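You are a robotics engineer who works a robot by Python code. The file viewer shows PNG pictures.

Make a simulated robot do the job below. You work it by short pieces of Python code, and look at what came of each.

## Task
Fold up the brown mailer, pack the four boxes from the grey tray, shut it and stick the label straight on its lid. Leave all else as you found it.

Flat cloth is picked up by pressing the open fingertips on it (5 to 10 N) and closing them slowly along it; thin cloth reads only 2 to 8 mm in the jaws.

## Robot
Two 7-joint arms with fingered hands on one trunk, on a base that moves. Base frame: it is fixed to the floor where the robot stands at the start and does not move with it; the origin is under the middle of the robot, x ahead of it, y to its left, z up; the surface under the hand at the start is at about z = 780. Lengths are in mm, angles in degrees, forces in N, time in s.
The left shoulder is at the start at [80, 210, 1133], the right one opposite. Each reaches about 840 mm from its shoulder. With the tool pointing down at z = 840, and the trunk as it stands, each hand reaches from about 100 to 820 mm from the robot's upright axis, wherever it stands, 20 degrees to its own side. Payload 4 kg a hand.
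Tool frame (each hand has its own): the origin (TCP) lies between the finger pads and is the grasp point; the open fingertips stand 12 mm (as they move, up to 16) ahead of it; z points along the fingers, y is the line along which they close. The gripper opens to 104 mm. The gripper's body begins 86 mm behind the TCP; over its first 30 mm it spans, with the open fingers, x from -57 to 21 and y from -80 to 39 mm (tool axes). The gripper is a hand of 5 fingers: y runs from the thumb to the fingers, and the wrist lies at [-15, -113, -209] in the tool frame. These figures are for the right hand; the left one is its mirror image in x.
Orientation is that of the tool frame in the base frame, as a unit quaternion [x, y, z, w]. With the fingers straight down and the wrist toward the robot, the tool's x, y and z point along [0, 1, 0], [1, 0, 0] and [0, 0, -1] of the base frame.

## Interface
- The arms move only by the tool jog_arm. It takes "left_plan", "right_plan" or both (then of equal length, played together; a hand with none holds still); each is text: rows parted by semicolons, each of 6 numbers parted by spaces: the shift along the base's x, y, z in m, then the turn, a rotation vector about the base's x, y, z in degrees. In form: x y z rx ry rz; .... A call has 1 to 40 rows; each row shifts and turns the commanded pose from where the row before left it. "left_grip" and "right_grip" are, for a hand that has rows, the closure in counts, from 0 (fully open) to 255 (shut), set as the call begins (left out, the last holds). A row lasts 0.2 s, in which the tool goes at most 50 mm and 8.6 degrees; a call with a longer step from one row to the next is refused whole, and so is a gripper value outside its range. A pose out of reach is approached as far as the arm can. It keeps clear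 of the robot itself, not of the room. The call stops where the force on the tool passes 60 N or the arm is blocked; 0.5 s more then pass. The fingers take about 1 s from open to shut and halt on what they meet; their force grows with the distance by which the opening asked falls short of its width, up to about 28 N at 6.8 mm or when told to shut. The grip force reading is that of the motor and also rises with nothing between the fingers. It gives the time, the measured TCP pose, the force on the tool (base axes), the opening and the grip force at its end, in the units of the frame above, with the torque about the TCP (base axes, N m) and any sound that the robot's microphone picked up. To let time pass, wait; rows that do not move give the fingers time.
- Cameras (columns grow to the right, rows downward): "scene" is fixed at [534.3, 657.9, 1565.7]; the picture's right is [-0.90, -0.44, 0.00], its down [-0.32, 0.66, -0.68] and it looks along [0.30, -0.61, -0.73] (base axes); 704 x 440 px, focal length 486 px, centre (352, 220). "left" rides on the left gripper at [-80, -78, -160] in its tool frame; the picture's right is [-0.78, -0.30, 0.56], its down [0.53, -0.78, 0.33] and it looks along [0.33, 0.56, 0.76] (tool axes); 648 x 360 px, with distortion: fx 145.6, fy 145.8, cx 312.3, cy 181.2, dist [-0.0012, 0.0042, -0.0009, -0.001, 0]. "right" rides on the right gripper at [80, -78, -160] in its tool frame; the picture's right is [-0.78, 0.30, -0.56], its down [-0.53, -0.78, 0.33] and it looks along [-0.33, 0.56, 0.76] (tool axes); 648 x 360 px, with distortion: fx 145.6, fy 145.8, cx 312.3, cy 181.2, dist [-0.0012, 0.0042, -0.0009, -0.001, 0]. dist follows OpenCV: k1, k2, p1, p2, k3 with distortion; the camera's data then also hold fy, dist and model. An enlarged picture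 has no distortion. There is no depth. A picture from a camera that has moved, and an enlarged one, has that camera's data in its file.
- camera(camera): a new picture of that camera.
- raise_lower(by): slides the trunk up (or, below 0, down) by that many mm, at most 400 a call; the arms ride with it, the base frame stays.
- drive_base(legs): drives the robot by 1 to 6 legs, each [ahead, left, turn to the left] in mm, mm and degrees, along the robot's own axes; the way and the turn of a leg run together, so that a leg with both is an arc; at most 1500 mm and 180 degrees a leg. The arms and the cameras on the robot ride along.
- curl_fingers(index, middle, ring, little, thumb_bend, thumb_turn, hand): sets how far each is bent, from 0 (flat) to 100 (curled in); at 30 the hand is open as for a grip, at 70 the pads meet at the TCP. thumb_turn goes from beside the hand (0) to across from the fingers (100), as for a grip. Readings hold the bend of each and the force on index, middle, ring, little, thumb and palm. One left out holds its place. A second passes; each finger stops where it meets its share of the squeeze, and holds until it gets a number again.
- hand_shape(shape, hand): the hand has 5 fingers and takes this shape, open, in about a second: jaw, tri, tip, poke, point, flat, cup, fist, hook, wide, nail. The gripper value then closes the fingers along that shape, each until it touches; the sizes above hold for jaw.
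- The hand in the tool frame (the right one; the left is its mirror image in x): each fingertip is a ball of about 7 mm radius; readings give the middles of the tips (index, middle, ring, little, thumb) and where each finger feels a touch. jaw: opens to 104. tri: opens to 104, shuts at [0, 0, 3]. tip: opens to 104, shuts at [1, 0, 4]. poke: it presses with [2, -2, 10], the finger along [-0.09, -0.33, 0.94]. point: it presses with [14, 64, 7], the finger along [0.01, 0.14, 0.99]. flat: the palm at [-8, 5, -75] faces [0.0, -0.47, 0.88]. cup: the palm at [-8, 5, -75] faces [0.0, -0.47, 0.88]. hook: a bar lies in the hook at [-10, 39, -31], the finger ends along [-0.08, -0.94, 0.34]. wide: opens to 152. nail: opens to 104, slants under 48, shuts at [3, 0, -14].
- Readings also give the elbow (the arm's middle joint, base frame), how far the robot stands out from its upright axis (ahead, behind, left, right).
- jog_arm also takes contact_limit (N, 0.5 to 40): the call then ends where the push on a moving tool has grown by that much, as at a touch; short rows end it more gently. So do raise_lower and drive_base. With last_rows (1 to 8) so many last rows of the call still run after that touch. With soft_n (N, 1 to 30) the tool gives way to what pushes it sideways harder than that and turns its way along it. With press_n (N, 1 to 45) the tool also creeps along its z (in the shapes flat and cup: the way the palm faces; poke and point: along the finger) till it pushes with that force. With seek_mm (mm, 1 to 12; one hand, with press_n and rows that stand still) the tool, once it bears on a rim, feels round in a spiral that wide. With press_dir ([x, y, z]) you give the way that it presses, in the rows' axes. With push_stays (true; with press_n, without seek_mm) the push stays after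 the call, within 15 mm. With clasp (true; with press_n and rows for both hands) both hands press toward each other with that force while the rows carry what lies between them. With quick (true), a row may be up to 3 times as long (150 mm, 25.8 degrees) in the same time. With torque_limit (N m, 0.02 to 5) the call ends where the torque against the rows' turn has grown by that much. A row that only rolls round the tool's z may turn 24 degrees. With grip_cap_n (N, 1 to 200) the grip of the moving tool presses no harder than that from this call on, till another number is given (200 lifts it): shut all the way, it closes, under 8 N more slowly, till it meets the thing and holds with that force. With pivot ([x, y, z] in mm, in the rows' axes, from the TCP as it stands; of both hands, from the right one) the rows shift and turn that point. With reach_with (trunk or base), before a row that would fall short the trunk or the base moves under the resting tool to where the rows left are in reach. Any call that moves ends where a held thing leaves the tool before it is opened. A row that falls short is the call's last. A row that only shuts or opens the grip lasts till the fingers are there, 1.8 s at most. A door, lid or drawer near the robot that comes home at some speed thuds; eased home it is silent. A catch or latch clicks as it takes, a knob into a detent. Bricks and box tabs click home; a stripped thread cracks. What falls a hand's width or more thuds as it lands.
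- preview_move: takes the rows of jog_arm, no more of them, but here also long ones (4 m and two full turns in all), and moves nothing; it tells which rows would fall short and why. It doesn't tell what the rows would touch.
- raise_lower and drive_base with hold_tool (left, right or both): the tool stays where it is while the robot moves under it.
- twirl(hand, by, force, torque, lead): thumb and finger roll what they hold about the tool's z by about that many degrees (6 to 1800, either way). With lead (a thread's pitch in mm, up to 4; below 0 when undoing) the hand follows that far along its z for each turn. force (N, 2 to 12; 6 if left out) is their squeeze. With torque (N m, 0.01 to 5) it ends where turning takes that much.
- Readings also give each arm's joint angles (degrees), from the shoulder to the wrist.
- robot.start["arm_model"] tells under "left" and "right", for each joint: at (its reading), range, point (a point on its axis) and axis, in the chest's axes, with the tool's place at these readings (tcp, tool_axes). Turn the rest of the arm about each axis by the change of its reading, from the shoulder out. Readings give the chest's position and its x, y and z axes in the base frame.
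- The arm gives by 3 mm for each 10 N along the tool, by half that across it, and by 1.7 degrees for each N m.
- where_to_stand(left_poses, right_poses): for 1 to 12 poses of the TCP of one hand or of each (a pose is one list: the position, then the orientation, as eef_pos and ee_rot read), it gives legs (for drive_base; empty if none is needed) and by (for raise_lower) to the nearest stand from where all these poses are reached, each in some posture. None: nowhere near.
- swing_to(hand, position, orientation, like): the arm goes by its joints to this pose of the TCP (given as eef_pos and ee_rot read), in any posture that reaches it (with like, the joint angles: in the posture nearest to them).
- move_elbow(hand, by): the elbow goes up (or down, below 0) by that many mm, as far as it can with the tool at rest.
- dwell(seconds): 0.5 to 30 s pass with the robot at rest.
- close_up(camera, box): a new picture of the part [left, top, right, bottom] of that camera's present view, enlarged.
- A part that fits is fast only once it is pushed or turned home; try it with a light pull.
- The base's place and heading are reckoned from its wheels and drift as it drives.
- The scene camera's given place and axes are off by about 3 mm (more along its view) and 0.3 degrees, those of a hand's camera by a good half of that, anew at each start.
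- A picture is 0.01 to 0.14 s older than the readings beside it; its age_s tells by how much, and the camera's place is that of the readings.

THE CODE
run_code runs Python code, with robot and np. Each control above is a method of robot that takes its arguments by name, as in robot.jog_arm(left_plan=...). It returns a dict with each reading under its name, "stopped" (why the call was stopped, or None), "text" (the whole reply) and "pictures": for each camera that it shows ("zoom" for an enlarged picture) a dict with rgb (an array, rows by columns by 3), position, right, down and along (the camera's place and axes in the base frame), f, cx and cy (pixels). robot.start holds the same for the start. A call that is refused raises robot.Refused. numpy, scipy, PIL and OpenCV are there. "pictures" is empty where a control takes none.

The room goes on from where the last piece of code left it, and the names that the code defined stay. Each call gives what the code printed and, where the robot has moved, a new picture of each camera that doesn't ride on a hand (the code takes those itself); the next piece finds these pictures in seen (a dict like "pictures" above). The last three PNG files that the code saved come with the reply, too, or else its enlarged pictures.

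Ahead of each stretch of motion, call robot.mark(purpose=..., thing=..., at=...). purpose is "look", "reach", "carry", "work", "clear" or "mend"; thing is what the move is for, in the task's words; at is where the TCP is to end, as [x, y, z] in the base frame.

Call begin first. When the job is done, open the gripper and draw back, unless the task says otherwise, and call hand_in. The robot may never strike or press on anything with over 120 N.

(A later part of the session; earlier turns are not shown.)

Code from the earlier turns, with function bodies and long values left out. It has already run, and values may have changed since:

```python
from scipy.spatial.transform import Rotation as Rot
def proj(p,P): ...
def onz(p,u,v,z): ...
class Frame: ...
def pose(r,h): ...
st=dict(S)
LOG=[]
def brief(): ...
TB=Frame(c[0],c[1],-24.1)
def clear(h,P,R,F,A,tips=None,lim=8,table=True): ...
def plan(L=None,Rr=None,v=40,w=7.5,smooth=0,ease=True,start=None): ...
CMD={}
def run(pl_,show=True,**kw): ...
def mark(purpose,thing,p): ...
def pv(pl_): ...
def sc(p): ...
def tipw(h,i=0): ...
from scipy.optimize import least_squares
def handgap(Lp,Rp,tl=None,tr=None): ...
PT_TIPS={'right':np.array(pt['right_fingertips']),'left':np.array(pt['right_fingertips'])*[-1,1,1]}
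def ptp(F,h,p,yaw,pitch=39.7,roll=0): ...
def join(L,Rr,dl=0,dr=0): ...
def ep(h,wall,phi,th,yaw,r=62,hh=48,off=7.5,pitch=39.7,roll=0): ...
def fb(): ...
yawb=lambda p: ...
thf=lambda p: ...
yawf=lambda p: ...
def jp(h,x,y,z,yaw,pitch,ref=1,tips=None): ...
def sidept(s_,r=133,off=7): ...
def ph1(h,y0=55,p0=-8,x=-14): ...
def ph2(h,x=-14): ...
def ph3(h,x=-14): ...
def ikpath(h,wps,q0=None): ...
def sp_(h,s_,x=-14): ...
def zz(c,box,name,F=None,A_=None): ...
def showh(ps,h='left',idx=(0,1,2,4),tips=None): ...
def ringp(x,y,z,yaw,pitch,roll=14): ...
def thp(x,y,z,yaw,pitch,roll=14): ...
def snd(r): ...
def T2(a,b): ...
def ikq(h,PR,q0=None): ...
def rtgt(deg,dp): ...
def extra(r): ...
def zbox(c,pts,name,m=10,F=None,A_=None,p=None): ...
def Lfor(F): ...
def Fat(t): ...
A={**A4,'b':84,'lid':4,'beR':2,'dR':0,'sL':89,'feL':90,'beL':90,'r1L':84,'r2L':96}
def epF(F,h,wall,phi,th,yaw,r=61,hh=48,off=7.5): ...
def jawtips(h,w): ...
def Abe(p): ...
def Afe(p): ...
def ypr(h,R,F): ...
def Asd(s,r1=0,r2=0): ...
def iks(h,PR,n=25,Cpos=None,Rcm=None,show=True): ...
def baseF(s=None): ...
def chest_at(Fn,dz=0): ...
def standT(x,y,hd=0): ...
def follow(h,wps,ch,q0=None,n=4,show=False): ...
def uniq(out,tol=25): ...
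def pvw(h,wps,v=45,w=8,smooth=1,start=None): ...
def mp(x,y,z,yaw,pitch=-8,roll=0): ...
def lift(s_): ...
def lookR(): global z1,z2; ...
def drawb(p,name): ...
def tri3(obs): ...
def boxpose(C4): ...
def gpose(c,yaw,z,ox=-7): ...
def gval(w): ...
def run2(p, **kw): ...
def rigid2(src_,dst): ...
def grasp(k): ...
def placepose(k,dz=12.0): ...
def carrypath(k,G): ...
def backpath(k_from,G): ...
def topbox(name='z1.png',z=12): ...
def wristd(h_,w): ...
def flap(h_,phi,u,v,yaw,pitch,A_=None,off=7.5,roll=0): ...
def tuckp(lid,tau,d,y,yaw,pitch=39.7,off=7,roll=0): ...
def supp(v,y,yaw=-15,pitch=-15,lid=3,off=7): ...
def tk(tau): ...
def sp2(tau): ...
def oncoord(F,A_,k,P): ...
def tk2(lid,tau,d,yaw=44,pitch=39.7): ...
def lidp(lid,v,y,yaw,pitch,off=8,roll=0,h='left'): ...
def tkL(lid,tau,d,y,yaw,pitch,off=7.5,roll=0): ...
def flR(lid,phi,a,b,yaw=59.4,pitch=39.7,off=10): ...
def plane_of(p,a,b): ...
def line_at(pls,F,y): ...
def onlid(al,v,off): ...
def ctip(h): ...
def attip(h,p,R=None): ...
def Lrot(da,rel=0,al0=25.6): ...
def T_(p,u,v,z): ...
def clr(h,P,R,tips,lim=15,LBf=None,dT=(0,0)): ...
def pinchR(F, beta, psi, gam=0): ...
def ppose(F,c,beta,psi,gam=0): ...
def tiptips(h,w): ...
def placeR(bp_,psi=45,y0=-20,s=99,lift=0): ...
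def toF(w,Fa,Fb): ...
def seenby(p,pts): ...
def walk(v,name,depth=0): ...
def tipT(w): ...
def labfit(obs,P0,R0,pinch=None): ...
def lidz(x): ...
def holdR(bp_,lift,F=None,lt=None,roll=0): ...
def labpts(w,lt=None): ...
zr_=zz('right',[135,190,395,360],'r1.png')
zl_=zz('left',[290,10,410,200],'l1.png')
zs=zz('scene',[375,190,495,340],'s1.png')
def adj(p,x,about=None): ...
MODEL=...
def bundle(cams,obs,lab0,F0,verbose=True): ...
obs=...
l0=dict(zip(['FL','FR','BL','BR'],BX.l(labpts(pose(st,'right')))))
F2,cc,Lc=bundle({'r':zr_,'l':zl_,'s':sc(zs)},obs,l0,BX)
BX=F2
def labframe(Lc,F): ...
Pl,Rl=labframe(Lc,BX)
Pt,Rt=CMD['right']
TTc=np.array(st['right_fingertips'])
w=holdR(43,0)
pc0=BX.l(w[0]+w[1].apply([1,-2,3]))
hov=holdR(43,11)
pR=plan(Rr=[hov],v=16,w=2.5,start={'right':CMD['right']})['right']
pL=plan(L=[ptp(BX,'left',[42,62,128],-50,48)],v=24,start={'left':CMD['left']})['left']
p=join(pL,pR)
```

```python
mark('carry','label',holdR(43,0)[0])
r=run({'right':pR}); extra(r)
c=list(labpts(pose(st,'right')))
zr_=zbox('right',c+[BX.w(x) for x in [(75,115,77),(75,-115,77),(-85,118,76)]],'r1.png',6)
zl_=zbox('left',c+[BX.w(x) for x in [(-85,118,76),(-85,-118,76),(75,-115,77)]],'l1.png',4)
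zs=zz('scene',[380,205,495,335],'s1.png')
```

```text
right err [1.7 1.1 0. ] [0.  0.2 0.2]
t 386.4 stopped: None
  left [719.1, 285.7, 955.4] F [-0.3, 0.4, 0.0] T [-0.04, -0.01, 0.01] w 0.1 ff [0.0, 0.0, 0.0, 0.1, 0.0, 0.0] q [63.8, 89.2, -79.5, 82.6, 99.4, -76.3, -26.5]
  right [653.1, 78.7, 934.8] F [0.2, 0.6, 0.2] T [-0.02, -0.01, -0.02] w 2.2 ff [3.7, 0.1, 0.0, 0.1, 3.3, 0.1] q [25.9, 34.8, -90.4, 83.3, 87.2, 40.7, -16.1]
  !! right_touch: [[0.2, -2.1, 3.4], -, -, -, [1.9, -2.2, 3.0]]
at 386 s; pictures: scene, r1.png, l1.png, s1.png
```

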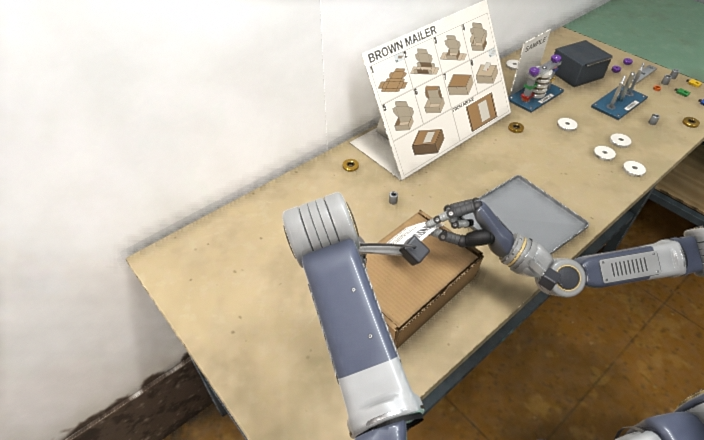

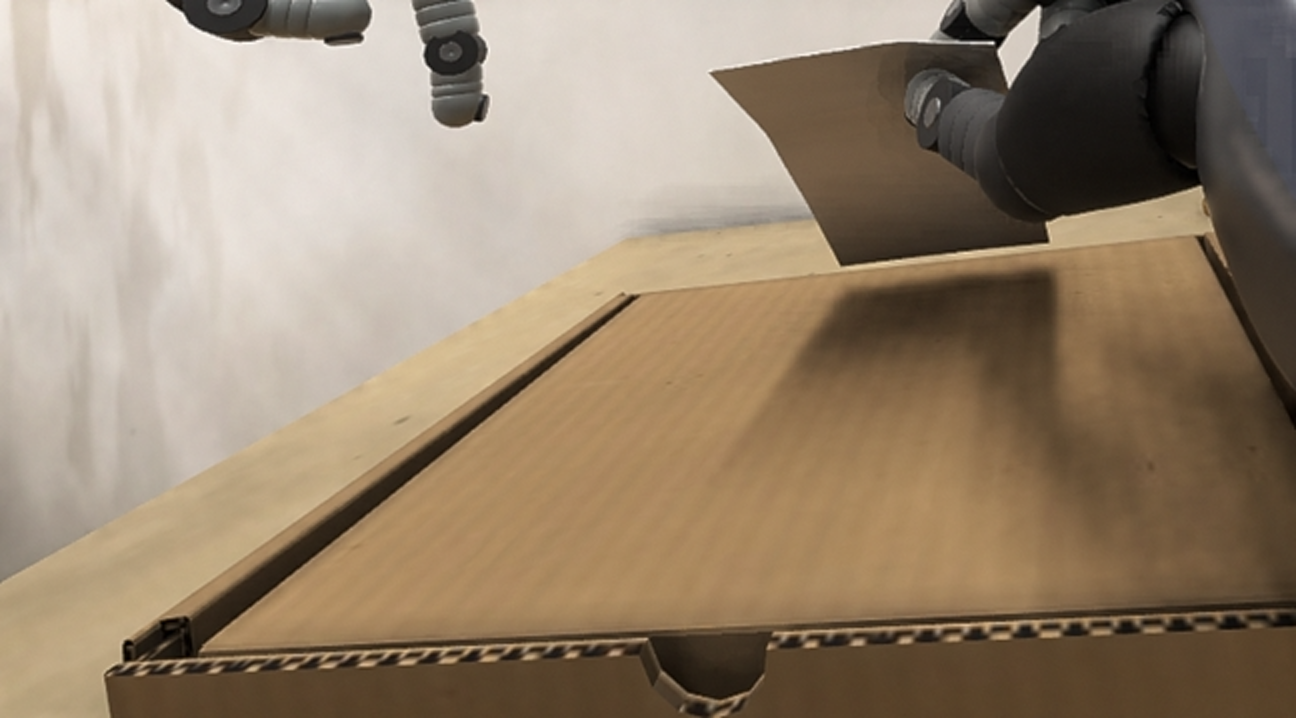

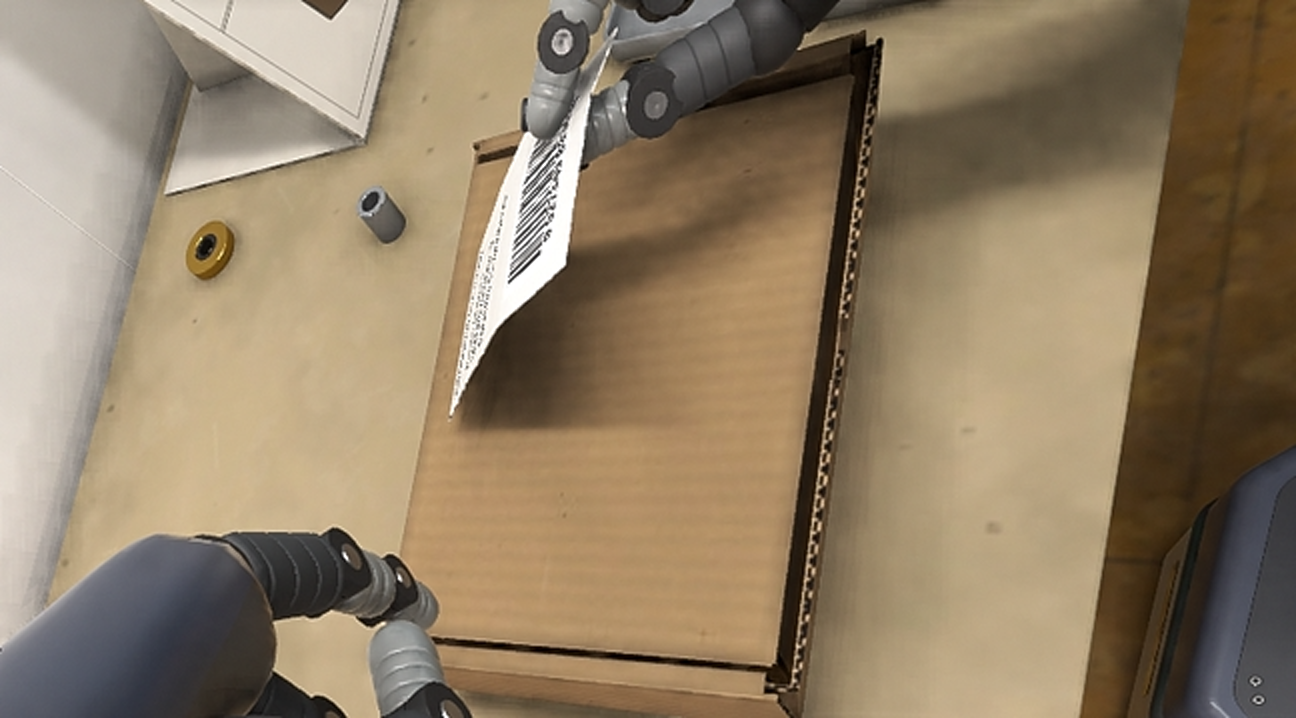

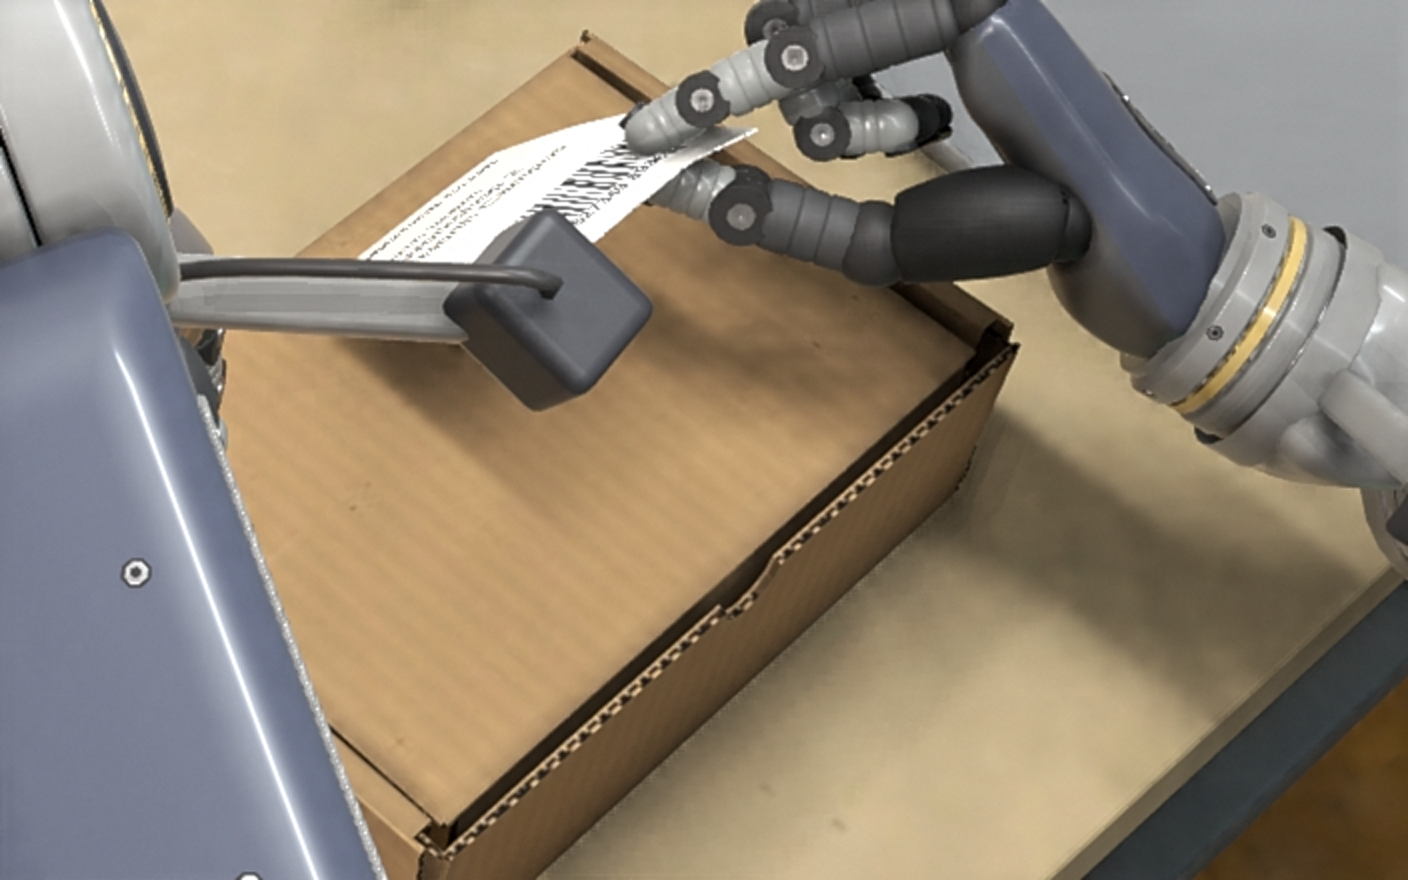

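```python
obs=[('r','lBL',639,295),('r','lBR',1197,237),('r','lFL',199,651),('r','wL',110,674),('r','FL',709,72),('r','FR',995,43),('r','BL',841,265),('r','BR',1048,242),
('l','lFR',853,76),('l','lFL',775,665),('l','lBR',476,164),('l','wR',880,42),('l','wL',795,689),('l','FL',566,265),('l','FR',617,30),('l','BL',449,421),
('s','lFR',977,349),('s','lFL',446,826),('s','lBR',569,55),('s','wR',1015,346),('s','wL',440,856),('s','BR',494,152),('s','FR',757,130)]
l0=dict(zip(['FL','FR','BL','BR'],BX.l(labpts(pose(st,'right')))))
F2,cc,Lc=bundle({'r':zr_,'l':zl_,'s':sc(zs)},obs,l0,BX)
Pl,Rl=labframe(Lc,F2); print((Rot.from_euler('z',-F2.deg,degrees=True)*Rl).as_euler('ZYX',degrees=True).round(1))
print('pinch',F2.l((tipw('right',0)+tipw('right',4))/2).round(1))
```

```text
box [-1.8 -0.6  0.1  0.9] rms 0.45 max 1.1
r [-0.7  0.1 -0.  -0.2 -0.1  0.1]
l [ 1.6 -0.2 -0.2 -0.1 -0.2  0.3]
s [ 0.6  0.7  1.1 -0.  -0.1  0.5]
FL [-24.3  20.1 165.7]
FR [-26.  -54.8 163.1]
BL [56.9 19.7 86.4]
BR [ 57.1 -55.8  87. ]
skew -0.1
[-0.3 43.4 -0.6]
pinch [-11.2 -37.4 152.7]
at 386 s; pictures: none, as the robot has not moved
```

```python
BX=F2
P0,R0=CMD['right']; pc0=np.array([-11.2,-37.4,152.7])
seq=[(71,68.2),(66,68.2),(61,72),(54,76.8),(47,80.8),(40,84.2),(34,86.7)]
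pR=[CMD['right']]+[(P0+BX.wv(np.array([56.4-d_,-39.5,77.2+h_])-pc0),R0) for h_,d_ in seq]
pL=plan(L=[ptp(BX,'left',[40,50,130],-50,48)],v=20,start={'left':CMD['left']})['left']
p=join(pL,pR,max(0,len(pR)-len(pL)),0); s_=pv(p); print(s_,len(pL),len(pR),clear('right',*pR[-1],BX,A,TTc,12))
if 'every row' in s_:
    mark('carry','label',pR[-1][0])
    r=run(p); extra(r)
    c=[BX.w(x) for x in [(60,25,77),(60,-65,77),(-45,25,125),(-45,-65,125)]]
    zr_=zbox('right',c+[BX.w(x) for x in [(75,115,77),(75,-115,77)]],'r1.png',6)
    zl_=zbox('left',c+[BX.w(x) for x in [(-85,118,76),(-85,-118,76),(75,-115,77)]],'l1.png',4)
```

```text
every row is in reach 7 8 {'f:t1': 9.4, 'f:palm': 11.2, 'f:t2': 11.4, 'lid:l2': 11.9, 'sR:palm': 11.9, 'rimR:l2': 9.1, 'rimR:l3': 9.6, 'inR:l2': 9.1, 'inR:l3': 9.6}
left err [0.1 0.5 0.6] [ 0.1  0.3 -0.1]
right err [0.6 1.2 1.1] [0.1 0.3 0.1]
t 388.2 stopped: None
  left [727.1, 208.5, 919.9] F [-0.5, -0.8, 0.4] T [0.02, 0.05, -0.02] w 0.1 ff [0.0, 0.0, 0.0, 0.0, 0.0, 0.0] q [53.1, 85.3, -83.3, 78.8, 93.2, -68.6, -19.2]
  right [633.4, 83.8, 894.4] F [-0.2, -0.1, 0.0] T [0.01, 0.0, 0.02] w 1.0 ff [3.8, 0.0, 0.1, 0.0, 3.3, 0.0] q [28.9, 31.6, -96.7, 79.1, 79.1, 45.6, -8.7]
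  !! right_touch: [[1.2, 0.1, 2.9], -, -, -, [0.9, -1.4, 3.1]]
at 388 s; pictures: scene, r1.png, l1.png
```

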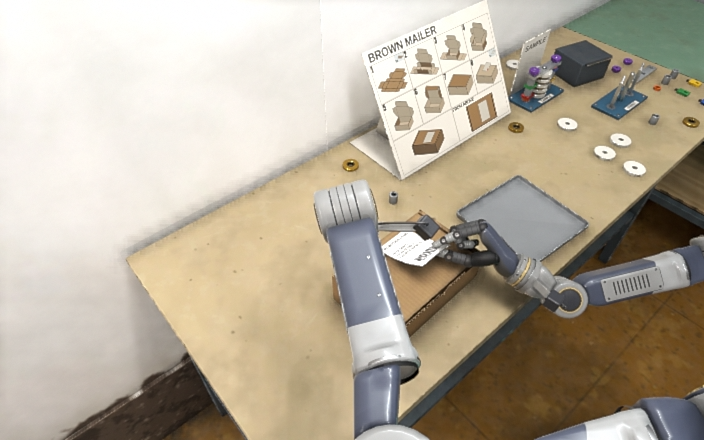

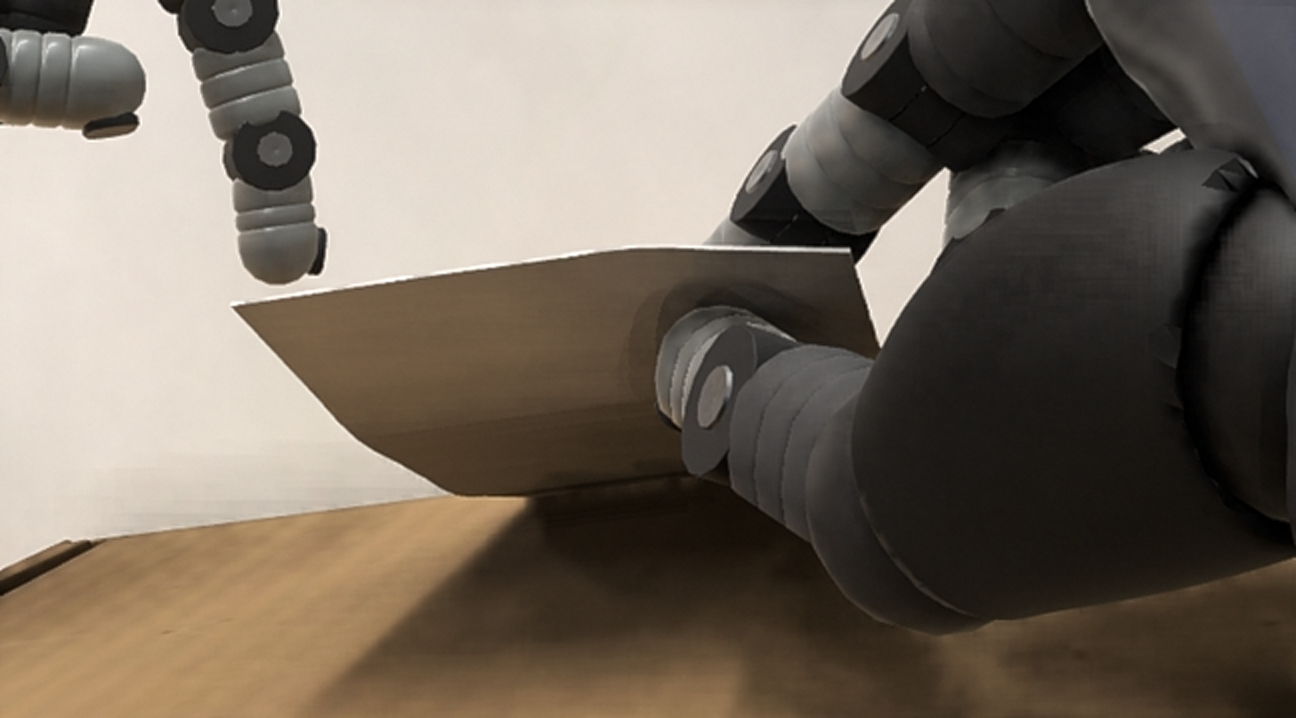

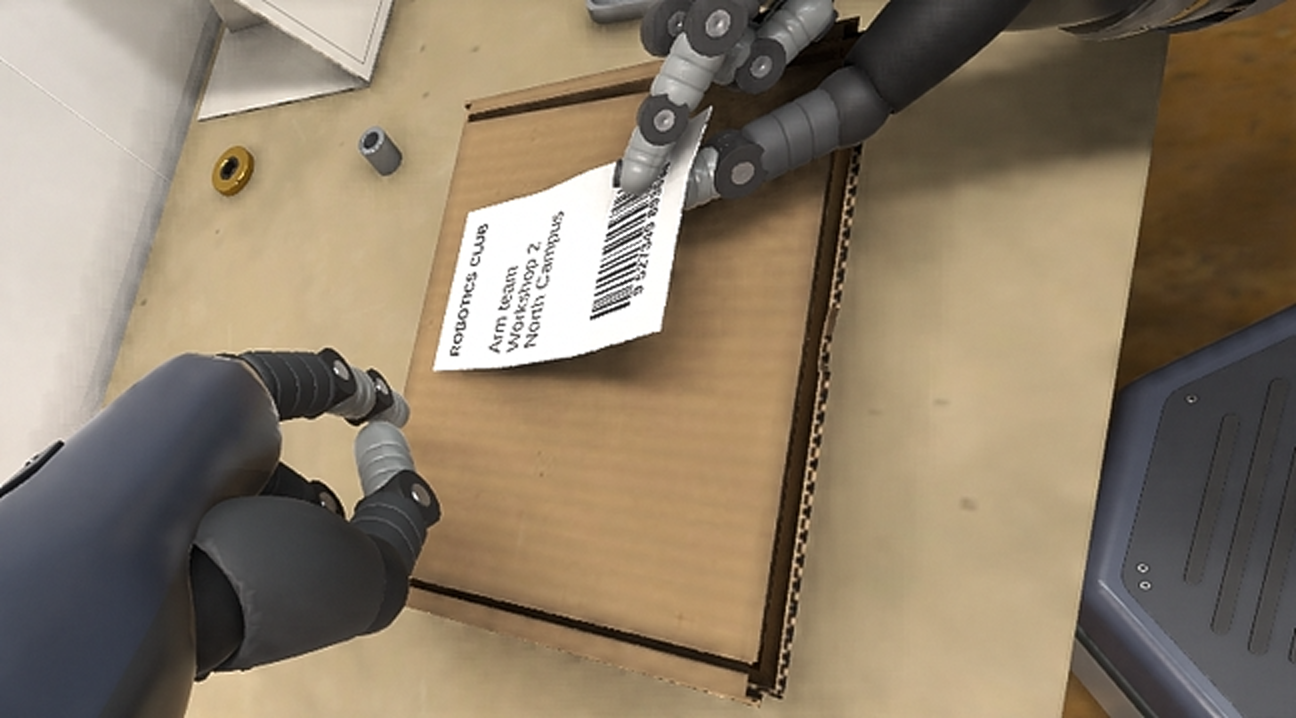

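```python
def onlidp(p,u,v,F=None):
    F=F or BX; z=77
    for _ in range(4): q=F.l(onz(p,u/2,v/2,F.o[2]+z)); z=lidz(q[0])
    return q.round(1)
Q={k:onlidp(zl_,*uv) for k,uv in dict(lBR=(468,121),lBL=(410,577),lFL=(756,664),BL=(433,370),BR=(468,212),midL=(490,370),midR=(520,202)).items()}
print(Q)
a=lambda p_,q_:np.degrees(np.arctan2(*(p_-q_)[[0,1]]))
print('lid back',a(Q['lBL'],Q['lBR']).round(1),'label tail',a(Q['BL'],Q['BR']).round(1))
for nm,t_ in [('FL',[(zr_,232,304),(zl_,660,331)]),('FR',[(zr_,849,250),(zl_,711,107)])]:
    P,e=tri3(t_); print(nm,BX.l(P).round(1),e)
```

```text
{'lBR': array([  69.6, -108.8,   77.6]), 'lBL': array([ 49.1, 107.4,  76.9]), 'lFL': array([-78.8, 108.2,  72.7]), 'BL': array([59.4, 16.3, 77.2]), 'BR': array([ 59. , -60.4,  77.2]), 'midL': array([32.1, 15.1, 76.3]), 'midR': array([ 34.2, -62.9,  76.4])}
lid back -5.4 label tail 0.3
FL [-43.6  17.1 122.7] [0.2, 0.2]
FR [-46.9 -58.2 119.5] [0.4, 0.4]
at 388 s; pictures: none, as the robot has not moved
```

```python
pL=plan(L=[ptp(BX,'left',[46,-5,108],-50,48),ptp(BX,'left',[47,-21,91],-50,48)],v=24,smooth=1,start={'left':CMD['left']})['left']
print(min(handgap(w,CMD['right']) [0] for w in pL))
mark('work','label',ptp(BX,'left',[47,-21,84],-50,48)[0])
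r=run({'left':pL},False); extra(r)
if not r['stopped']:
    pL=[CMD['left']]+[ptp(BX,'left',[47,-21,z],-50,48) for z in (87,84,82,80)]
    r=run({'left':pL},contact_limit=7); extra(r)
print(BX.l(tipw('left')).round(1))
c=[BX.w(x) for x in [(60,25,77),(60,-65,77),(-45,25,125),(-45,-65,125)]]
zr_=zbox('right',c+[BX.w(x) for x in [(75,115,77),(75,-115,77)]],'r1.png',6)
zl_=zbox('left',c+[BX.w(x) for x in [(-85,60,76),(-85,-118,76),(75,-115,77)]],'l1.png',4)
```

```text
52
left err [-0.7 -0.4  3.5] [-0.3 -0.  -0.2]
t 390.8 stopped: None
  left [707.2, 138.9, 872.8] F [-0.1, 1.9, 5.0] T [-0.28, 0.02, -0.05] w 0.1 ff [4.3, 0.0, 0.1, 0.0, 0.0, 0.0] q [43.6, 81.4, -87.0, 77.2, 86.5, -62.3, -11.1]
  right [633.8, 83.6, 894.1] F [1.1, -0.6, -1.6] T [-0.01, 0.01, 0.01] w 0.4 ff [3.6, 0.0, 0.0, 0.0, 3.7, 0.1] q [29.0, 31.8, -96.3, 80.0, 80.0, 45.0, -9.7]
  !! left_touch: [[-17.8, 66.7, 4.9], -, -, -, -]
  !! right_touch: [[1.0, -0.3, 2.9], -, -, -, [1.3, -0.7, 2.7]]
[ 45.9 -21.7  83.4]
at 391 s; pictures: scene, r1.png, l1.png
```

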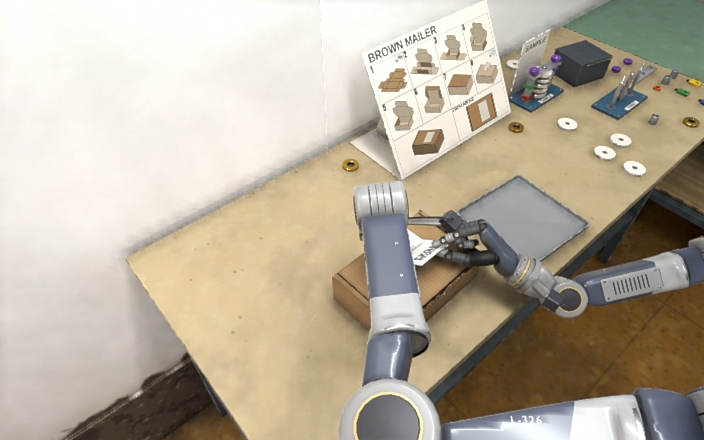

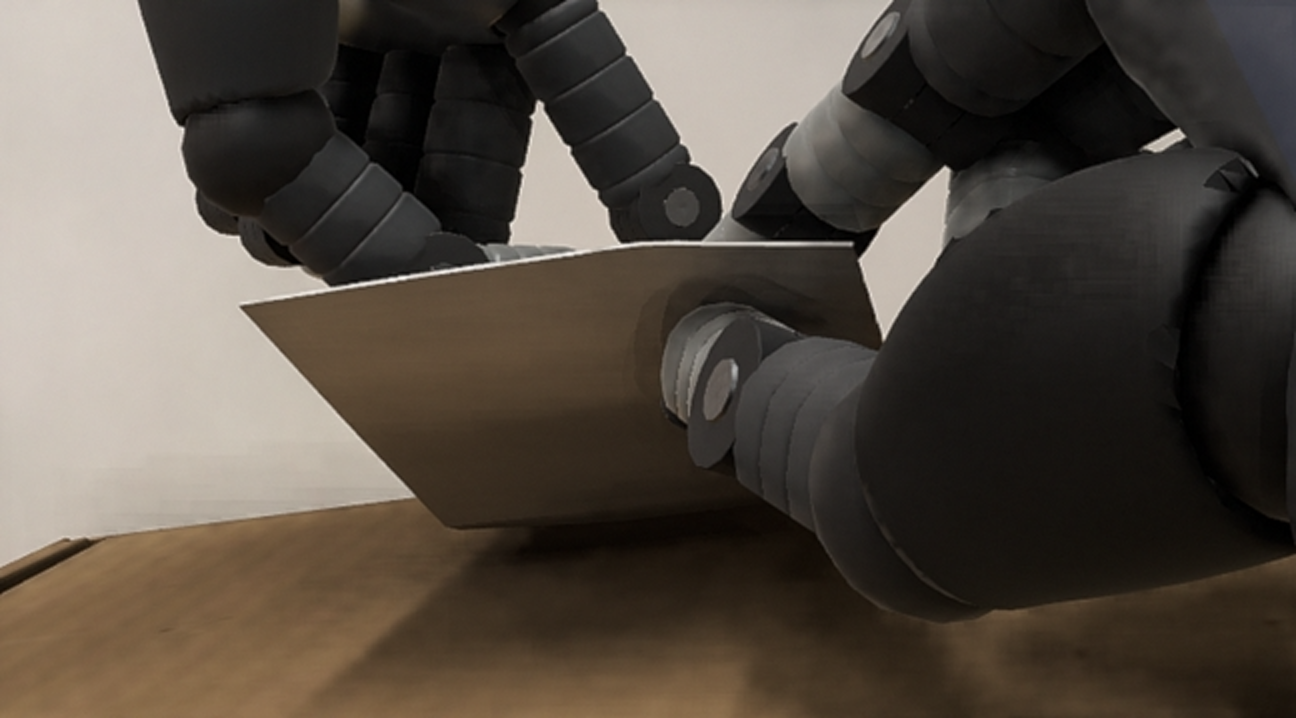

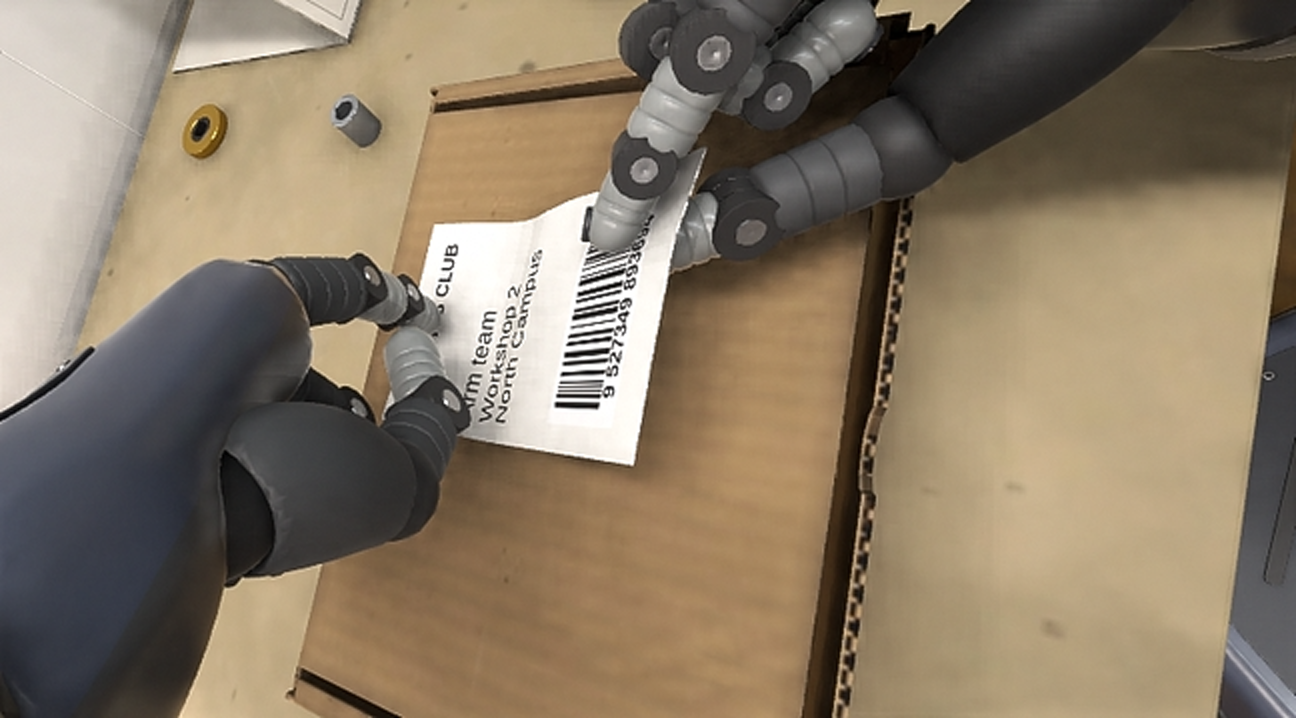

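```python
P0,R0=CMD['right']
pR=[(P0+BX.wv(d),R0) for d in [(0,0,0),(0,0,2),(-3,-3,4),(-12,-13,6),(-23,-26,9),(-33,-39,15),(-41,-50,26),(-45,-56,38)]]
def tipT(w):
    t=TTc.copy(); t[0,1]=7+w/2; t[4,1]=-7.6-w/2; t[0,2]=t[4,2]=3.2; return t
for w in pR: print(clear('right',*w,BX,A,tipT(14),9))
s_=pv({'right':pR}); print(s_)
if 'every row' in s_:
    mark('clear','label',pR[-1][0])
    r=run2({'right':pR},right_grip=gval(14)); brief()
    c=[BX.w(x) for x in [(60,25,77),(60,-65,77),(-60,25,100),(-60,-65,100)]]
    zr_=zbox('right',c+[BX.w(x) for x in [(75,115,77),(75,-115,77)]],'r1.png',6)
    zl_=zbox('left',c+[BX.w(x) for x in [(-85,60,76),(-85,-118,76),(75,-115,77)]],'l1.png',4)
```

```text
{'f:t1': 6.8, 'f:t2': 8.8}
{'f:t1': 8.8}
{}
{}
{}
{}
{}
{}
every row is in reach
t 392.7 stopped: None
  left [707.6, 139.4, 871.0] F [-0.4, -0.2, 3.3] T [-0.16, -0.02, -0.01] w 96.1 ff [3.0, 0.0, 0.0, 0.0, 0.1, 0.1] q [43.7, 81.5, -87.2, 77.6, 85.9, -62.1, -10.3]
  right [570.6, 48.3, 931.3] F [-1.4, 1.2, 0.3] T [0.01, -0.05, -0.04] w 16.9 ff [0.0, 0.1, 0.1, 0.0, 1.1, 0.0] q [55.9, 34.1, -114.9, 98.3, 81.5, 40.3, -14.2]
  !! left_touch: [[-10.1, 69.1, 4.9], -, -, -, -]
  !! right_touch: [-, -, -, -, [-2.9, -11.8, 2.5]]
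at 393 s; pictures: scene, r1.png, l1.png
```

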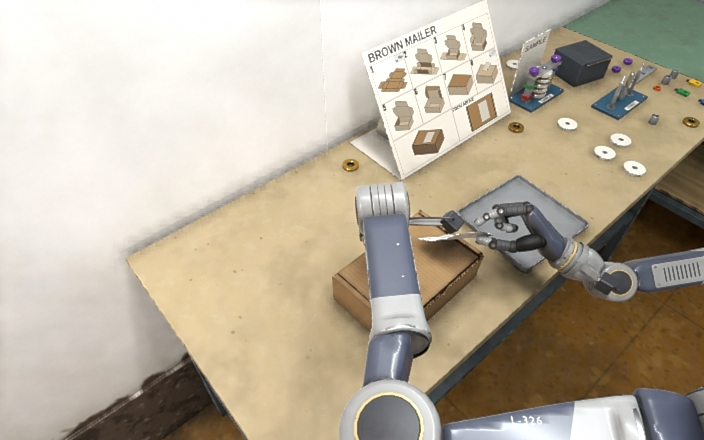

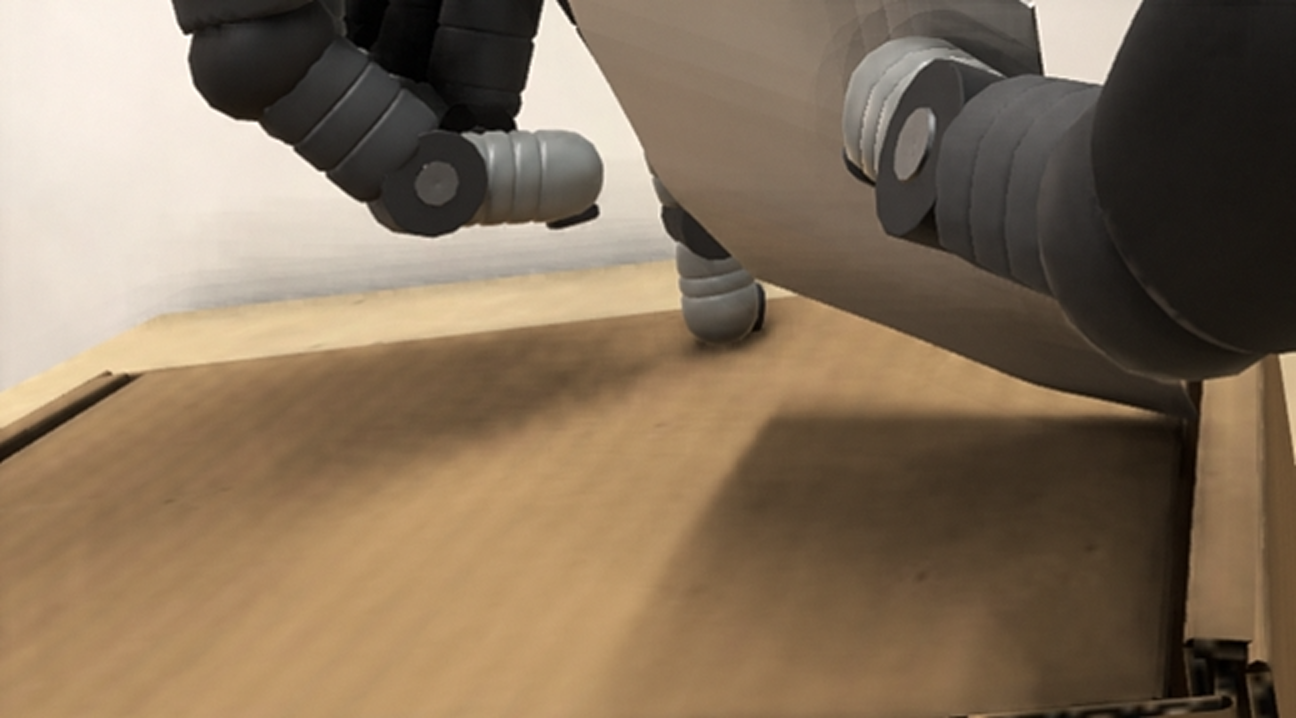

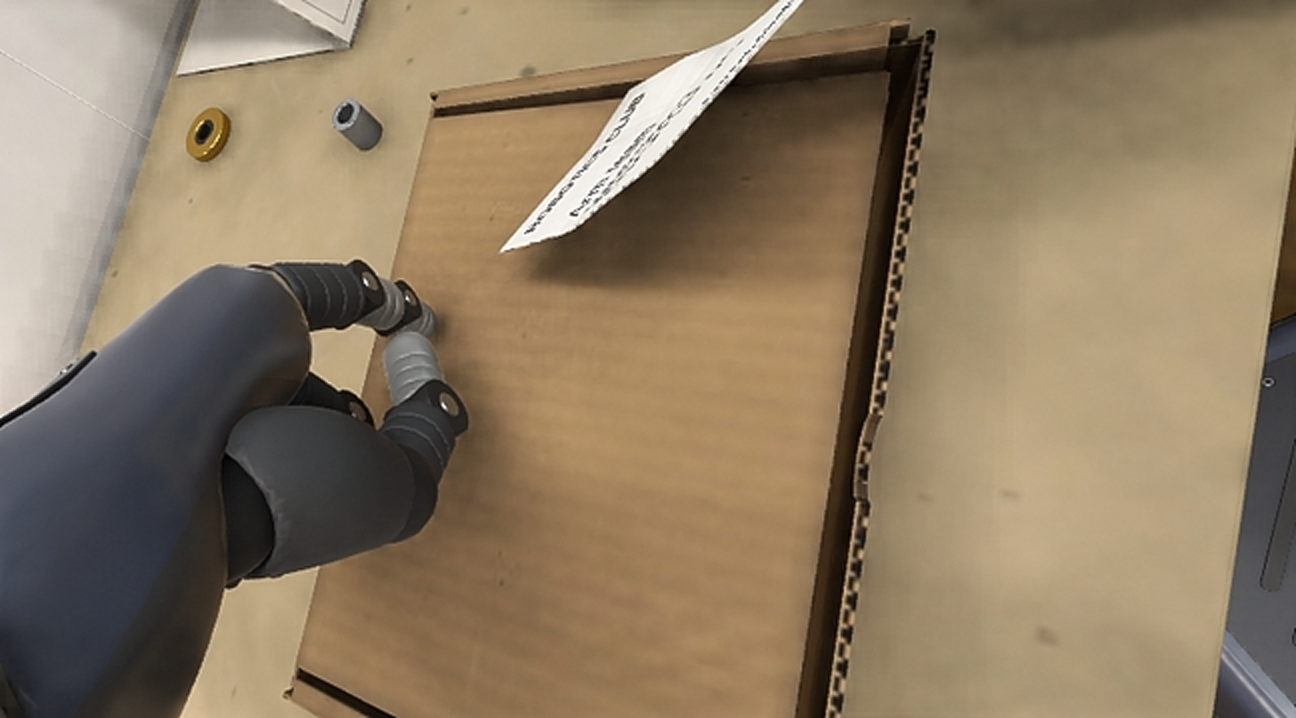

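```python
print(r['text'])
zr_=zz('right',[240,170,400,310],'r1.png')
zl_=zz('left',[320,0,460,150],'l1.png')
zs=zz('scene',[405,190,535,280],'s1.png')
```

```text
time_s: 392.7
left_eef_pos: [707.6, 139.4, 871.0]
left_ee_rot: [0.984, 0.165, -0.011, -0.068]
left_contact_force: [-0.4, -0.2, 3.3]
left_torque: [-0.16, -0.02, -0.01]
left_grip_width: 96.1
left_grip_force: 0.1
left_shape: point
left_bend: [29.0, 100.0, 100.0, 100.0, 99.0, 87.0]
left_finger forces: [3.0, 0.0, 0.0, 0.0, 0.1, 0.1]
left_fingertips: [[-12.9, 62.8, 0.4], [10.5, -6.6, -57.6], [25.3, -9.7, -63.5], [36.6, -11.0, -67.2], [-17.7, 31.1, -27.5]]
left_touch: [[-10.1, 69.1, 4.9], -, -, -, -]
left_joint angles: [43.7, 81.5, -87.2, 77.6, 85.9, -62.1, -10.3]
left_elbow: [568.4, 493.8, 1088.1]
right_eef_pos: [570.6, 48.3, 931.3]
right_ee_rot: [0.614, 0.463, 0.619, 0.16]
right_contact_force: [-1.4, 1.2, 0.3]
right_torque: [0.01, -0.05, -0.04]
right_grip_width: 16.9
right_grip_force: 0.2
right_shape: tip
right_bend: [65.0, 93.0, 95.0, 96.0, 63.0, 100.0]
right_finger forces: [0.0, 0.1, 0.1, 0.0, 1.1, 0.0]
right_fingertips: [[0.9, 14.0, 4.1], [-7.7, -3.1, -46.1], [-25.1, -6.8, -54.8], [-35.5, -8.1, -62.5], [0.2, -17.4, 3.1]]
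right_touch: [-, -, -, -, [-2.9, -11.8, 2.5]]
right_joint angles: [55.9, 34.1, -114.9, 98.3, 81.5, 40.3, -14.2]
right_elbow: [89.1, -147.2, 890.7]
right joints allow a turn about the tool's z of: [80.0, -170.0]
trunk travel left (down, up): [-508.0, 332.0]
robot x, y, heading: [119.5, 252.2, -28.0]
stands out: [641.0, 270.0, 498.0, 436.0]
chest position: [120.5, 251.3, 1134.6]
chest axes: [[0.8814, -0.4724, -0.0021], [0.4724, 0.8814, -0.0003], [0.002, -0.0007, 1.0]]
at 393 s; pictures: r1.png, l1.png, s1.png
```

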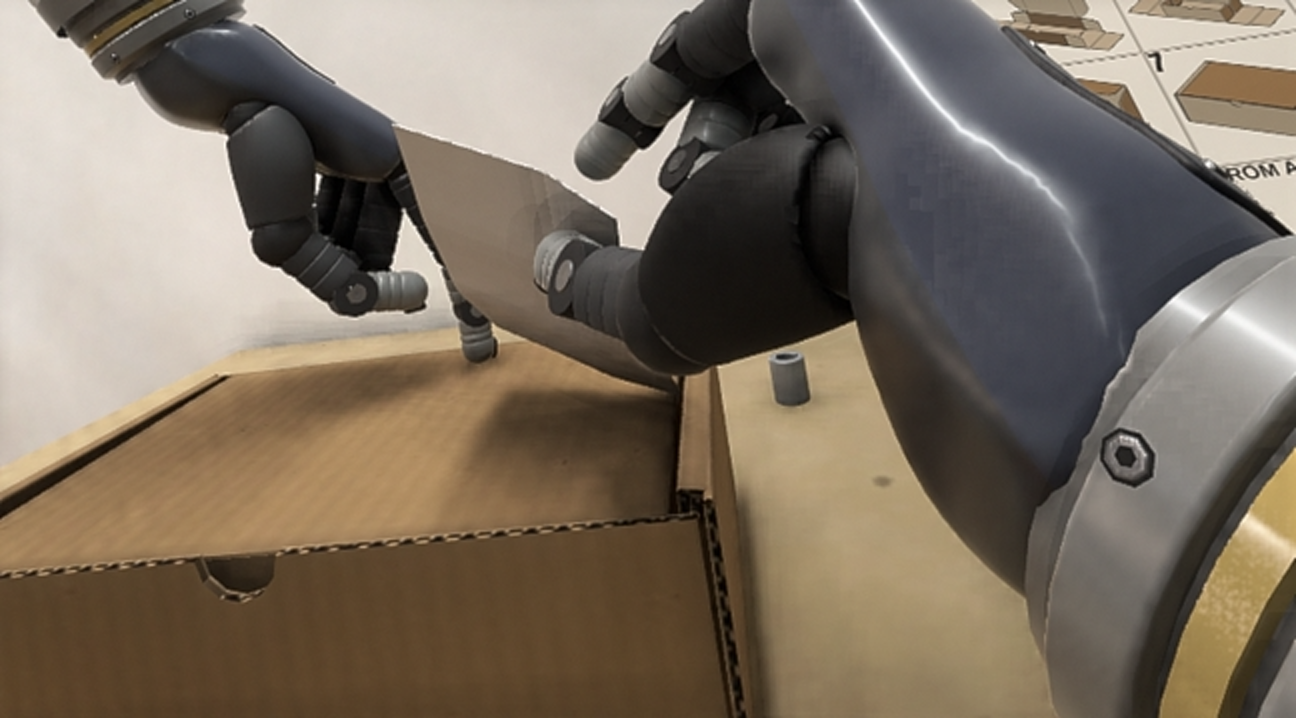

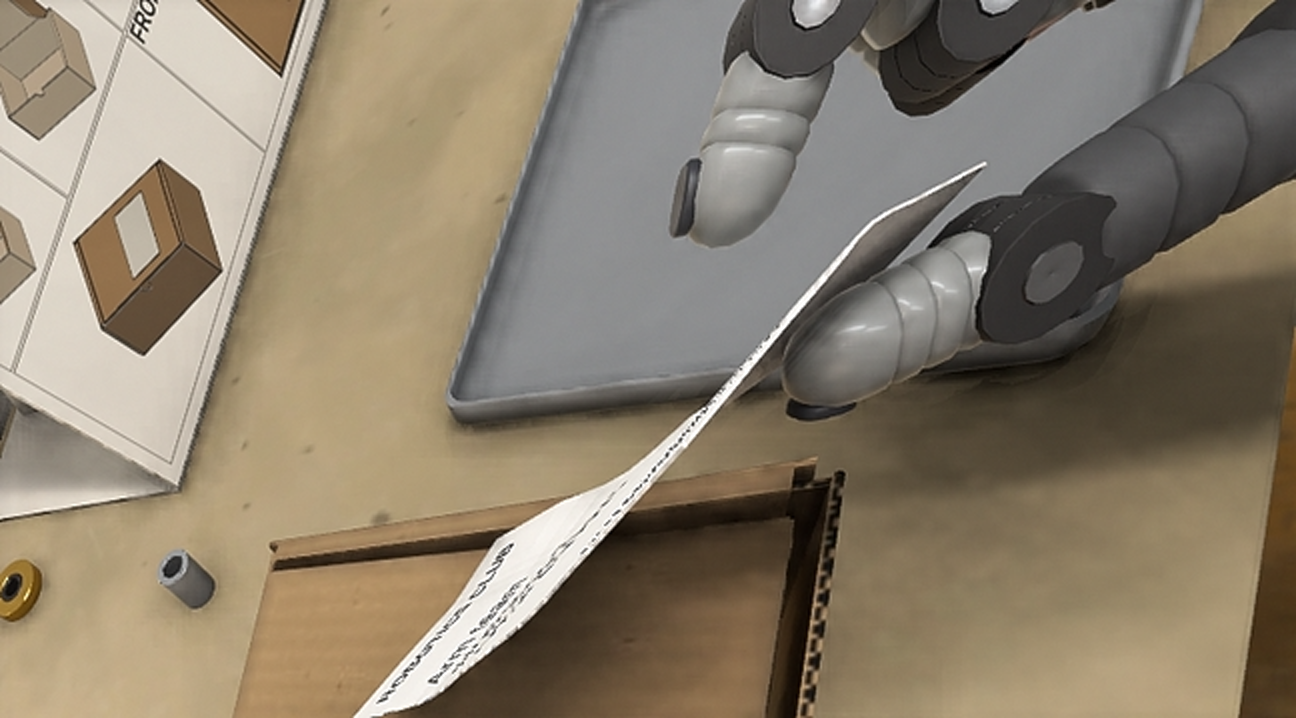

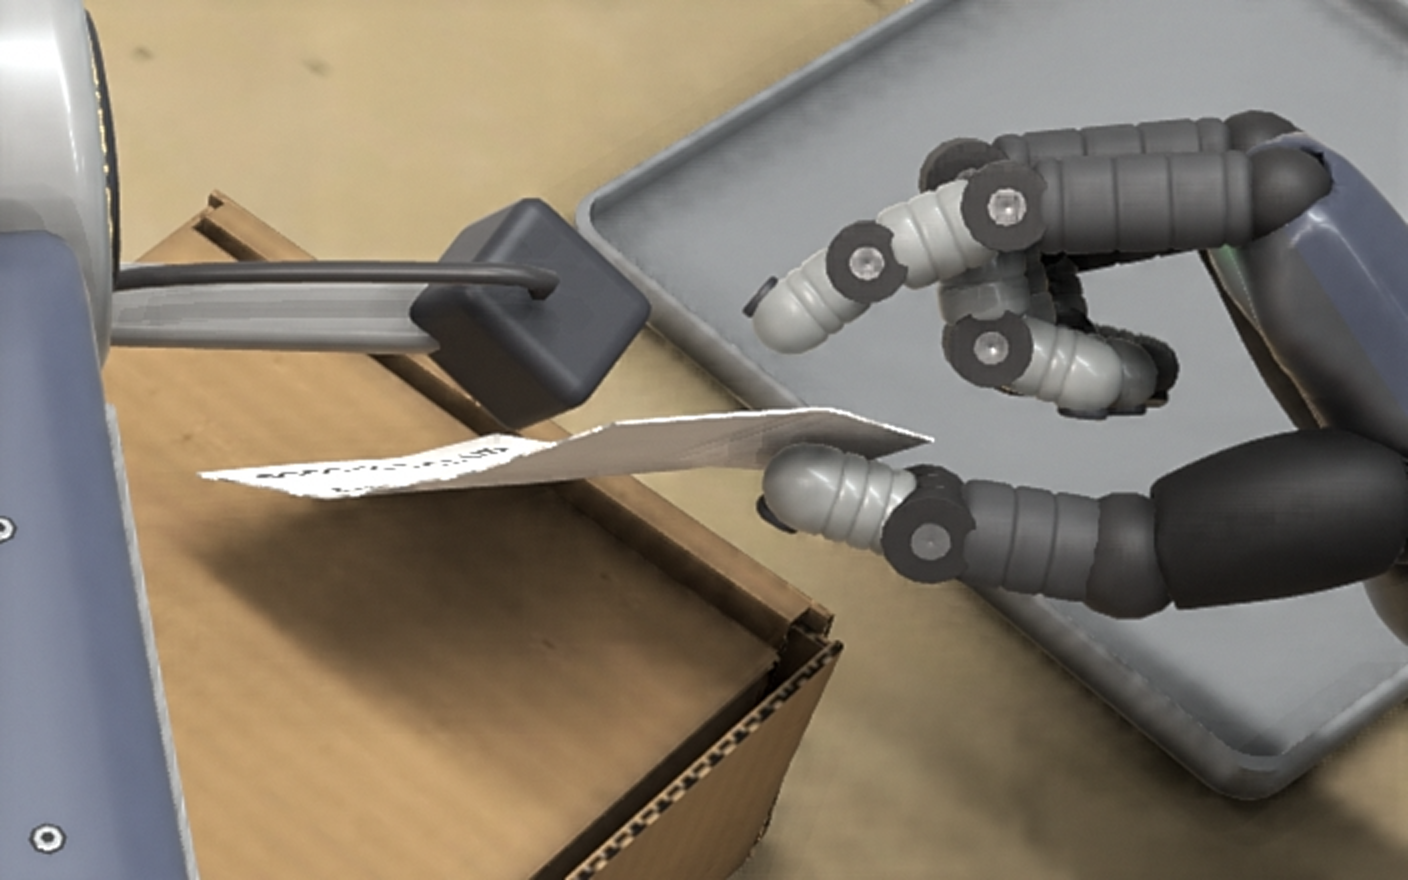

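```python
zl2=zz('left',[300,10,450,190],'l1.png')
zr2=zz('right',[300,215,350,265],'r1.png')
zsc=sc(zs)
for nm,t_ in [('FL',[(zr_,393,124),(zsc,612,423)]),('FR',[(zr_,617,219),(zl_,986,164),(zsc,934,439)]),('BR',[(zl_,497,538),(zsc,497,434)]),('BR2',[(zl_,497,538),(zr_,678,385)])]:
    P,e=tri3(t_); print(nm,BX.l(P).round(1),e)
print('thumb',BX.l(tipw('right',4)).round(1),'index',BX.l(tipw('right',0)).round(1))
for s in LOG[-4:]:
    print(type(s), (s.get('time_s'),s.get('right_finger forces'),s.get('left_finger forces'),s.get('stopped')) if isinstance(s,dict) else '')
```

```text
FL [-64.6 -45.  177.4] [0.4, 0.4]
FR [ -94.9 -107.3  147.4] [0.5, 1.2, 1.5]
BR [-16.2 -93.9  96.5] [0.2, 0.2]
BR2 [  -9.2 -107.9   78.8] [0.8, 0.8]
thumb [-84.6 -90.7 137. ] index [ -67.5 -100.6  161.4]
<class 'dict'> (388.2, [3.8, 0.0, 0.1, 0.0, 3.3, 0.0], [0.0, 0.0, 0.0, 0.0, 0.0, 0.0], None)
<class 'dict'> (389.5, [4.0, 0.0, 0.0, 0.1, 3.4, 0.0], [0.0, 0.0, 0.0, 0.0, 0.0, 0.0], None)
<class 'dict'> (390.8, [3.6, 0.0, 0.0, 0.0, 3.7, 0.1], [4.3, 0.0, 0.1, 0.0, 0.0, 0.0], None)
<class 'dict'> (392.7, [0.0, 0.1, 0.1, 0.0, 1.1, 0.0], [3.0, 0.0, 0.0, 0.0, 0.1, 0.1], None)
at 393 s; pictures: l1.png, r1.png
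```

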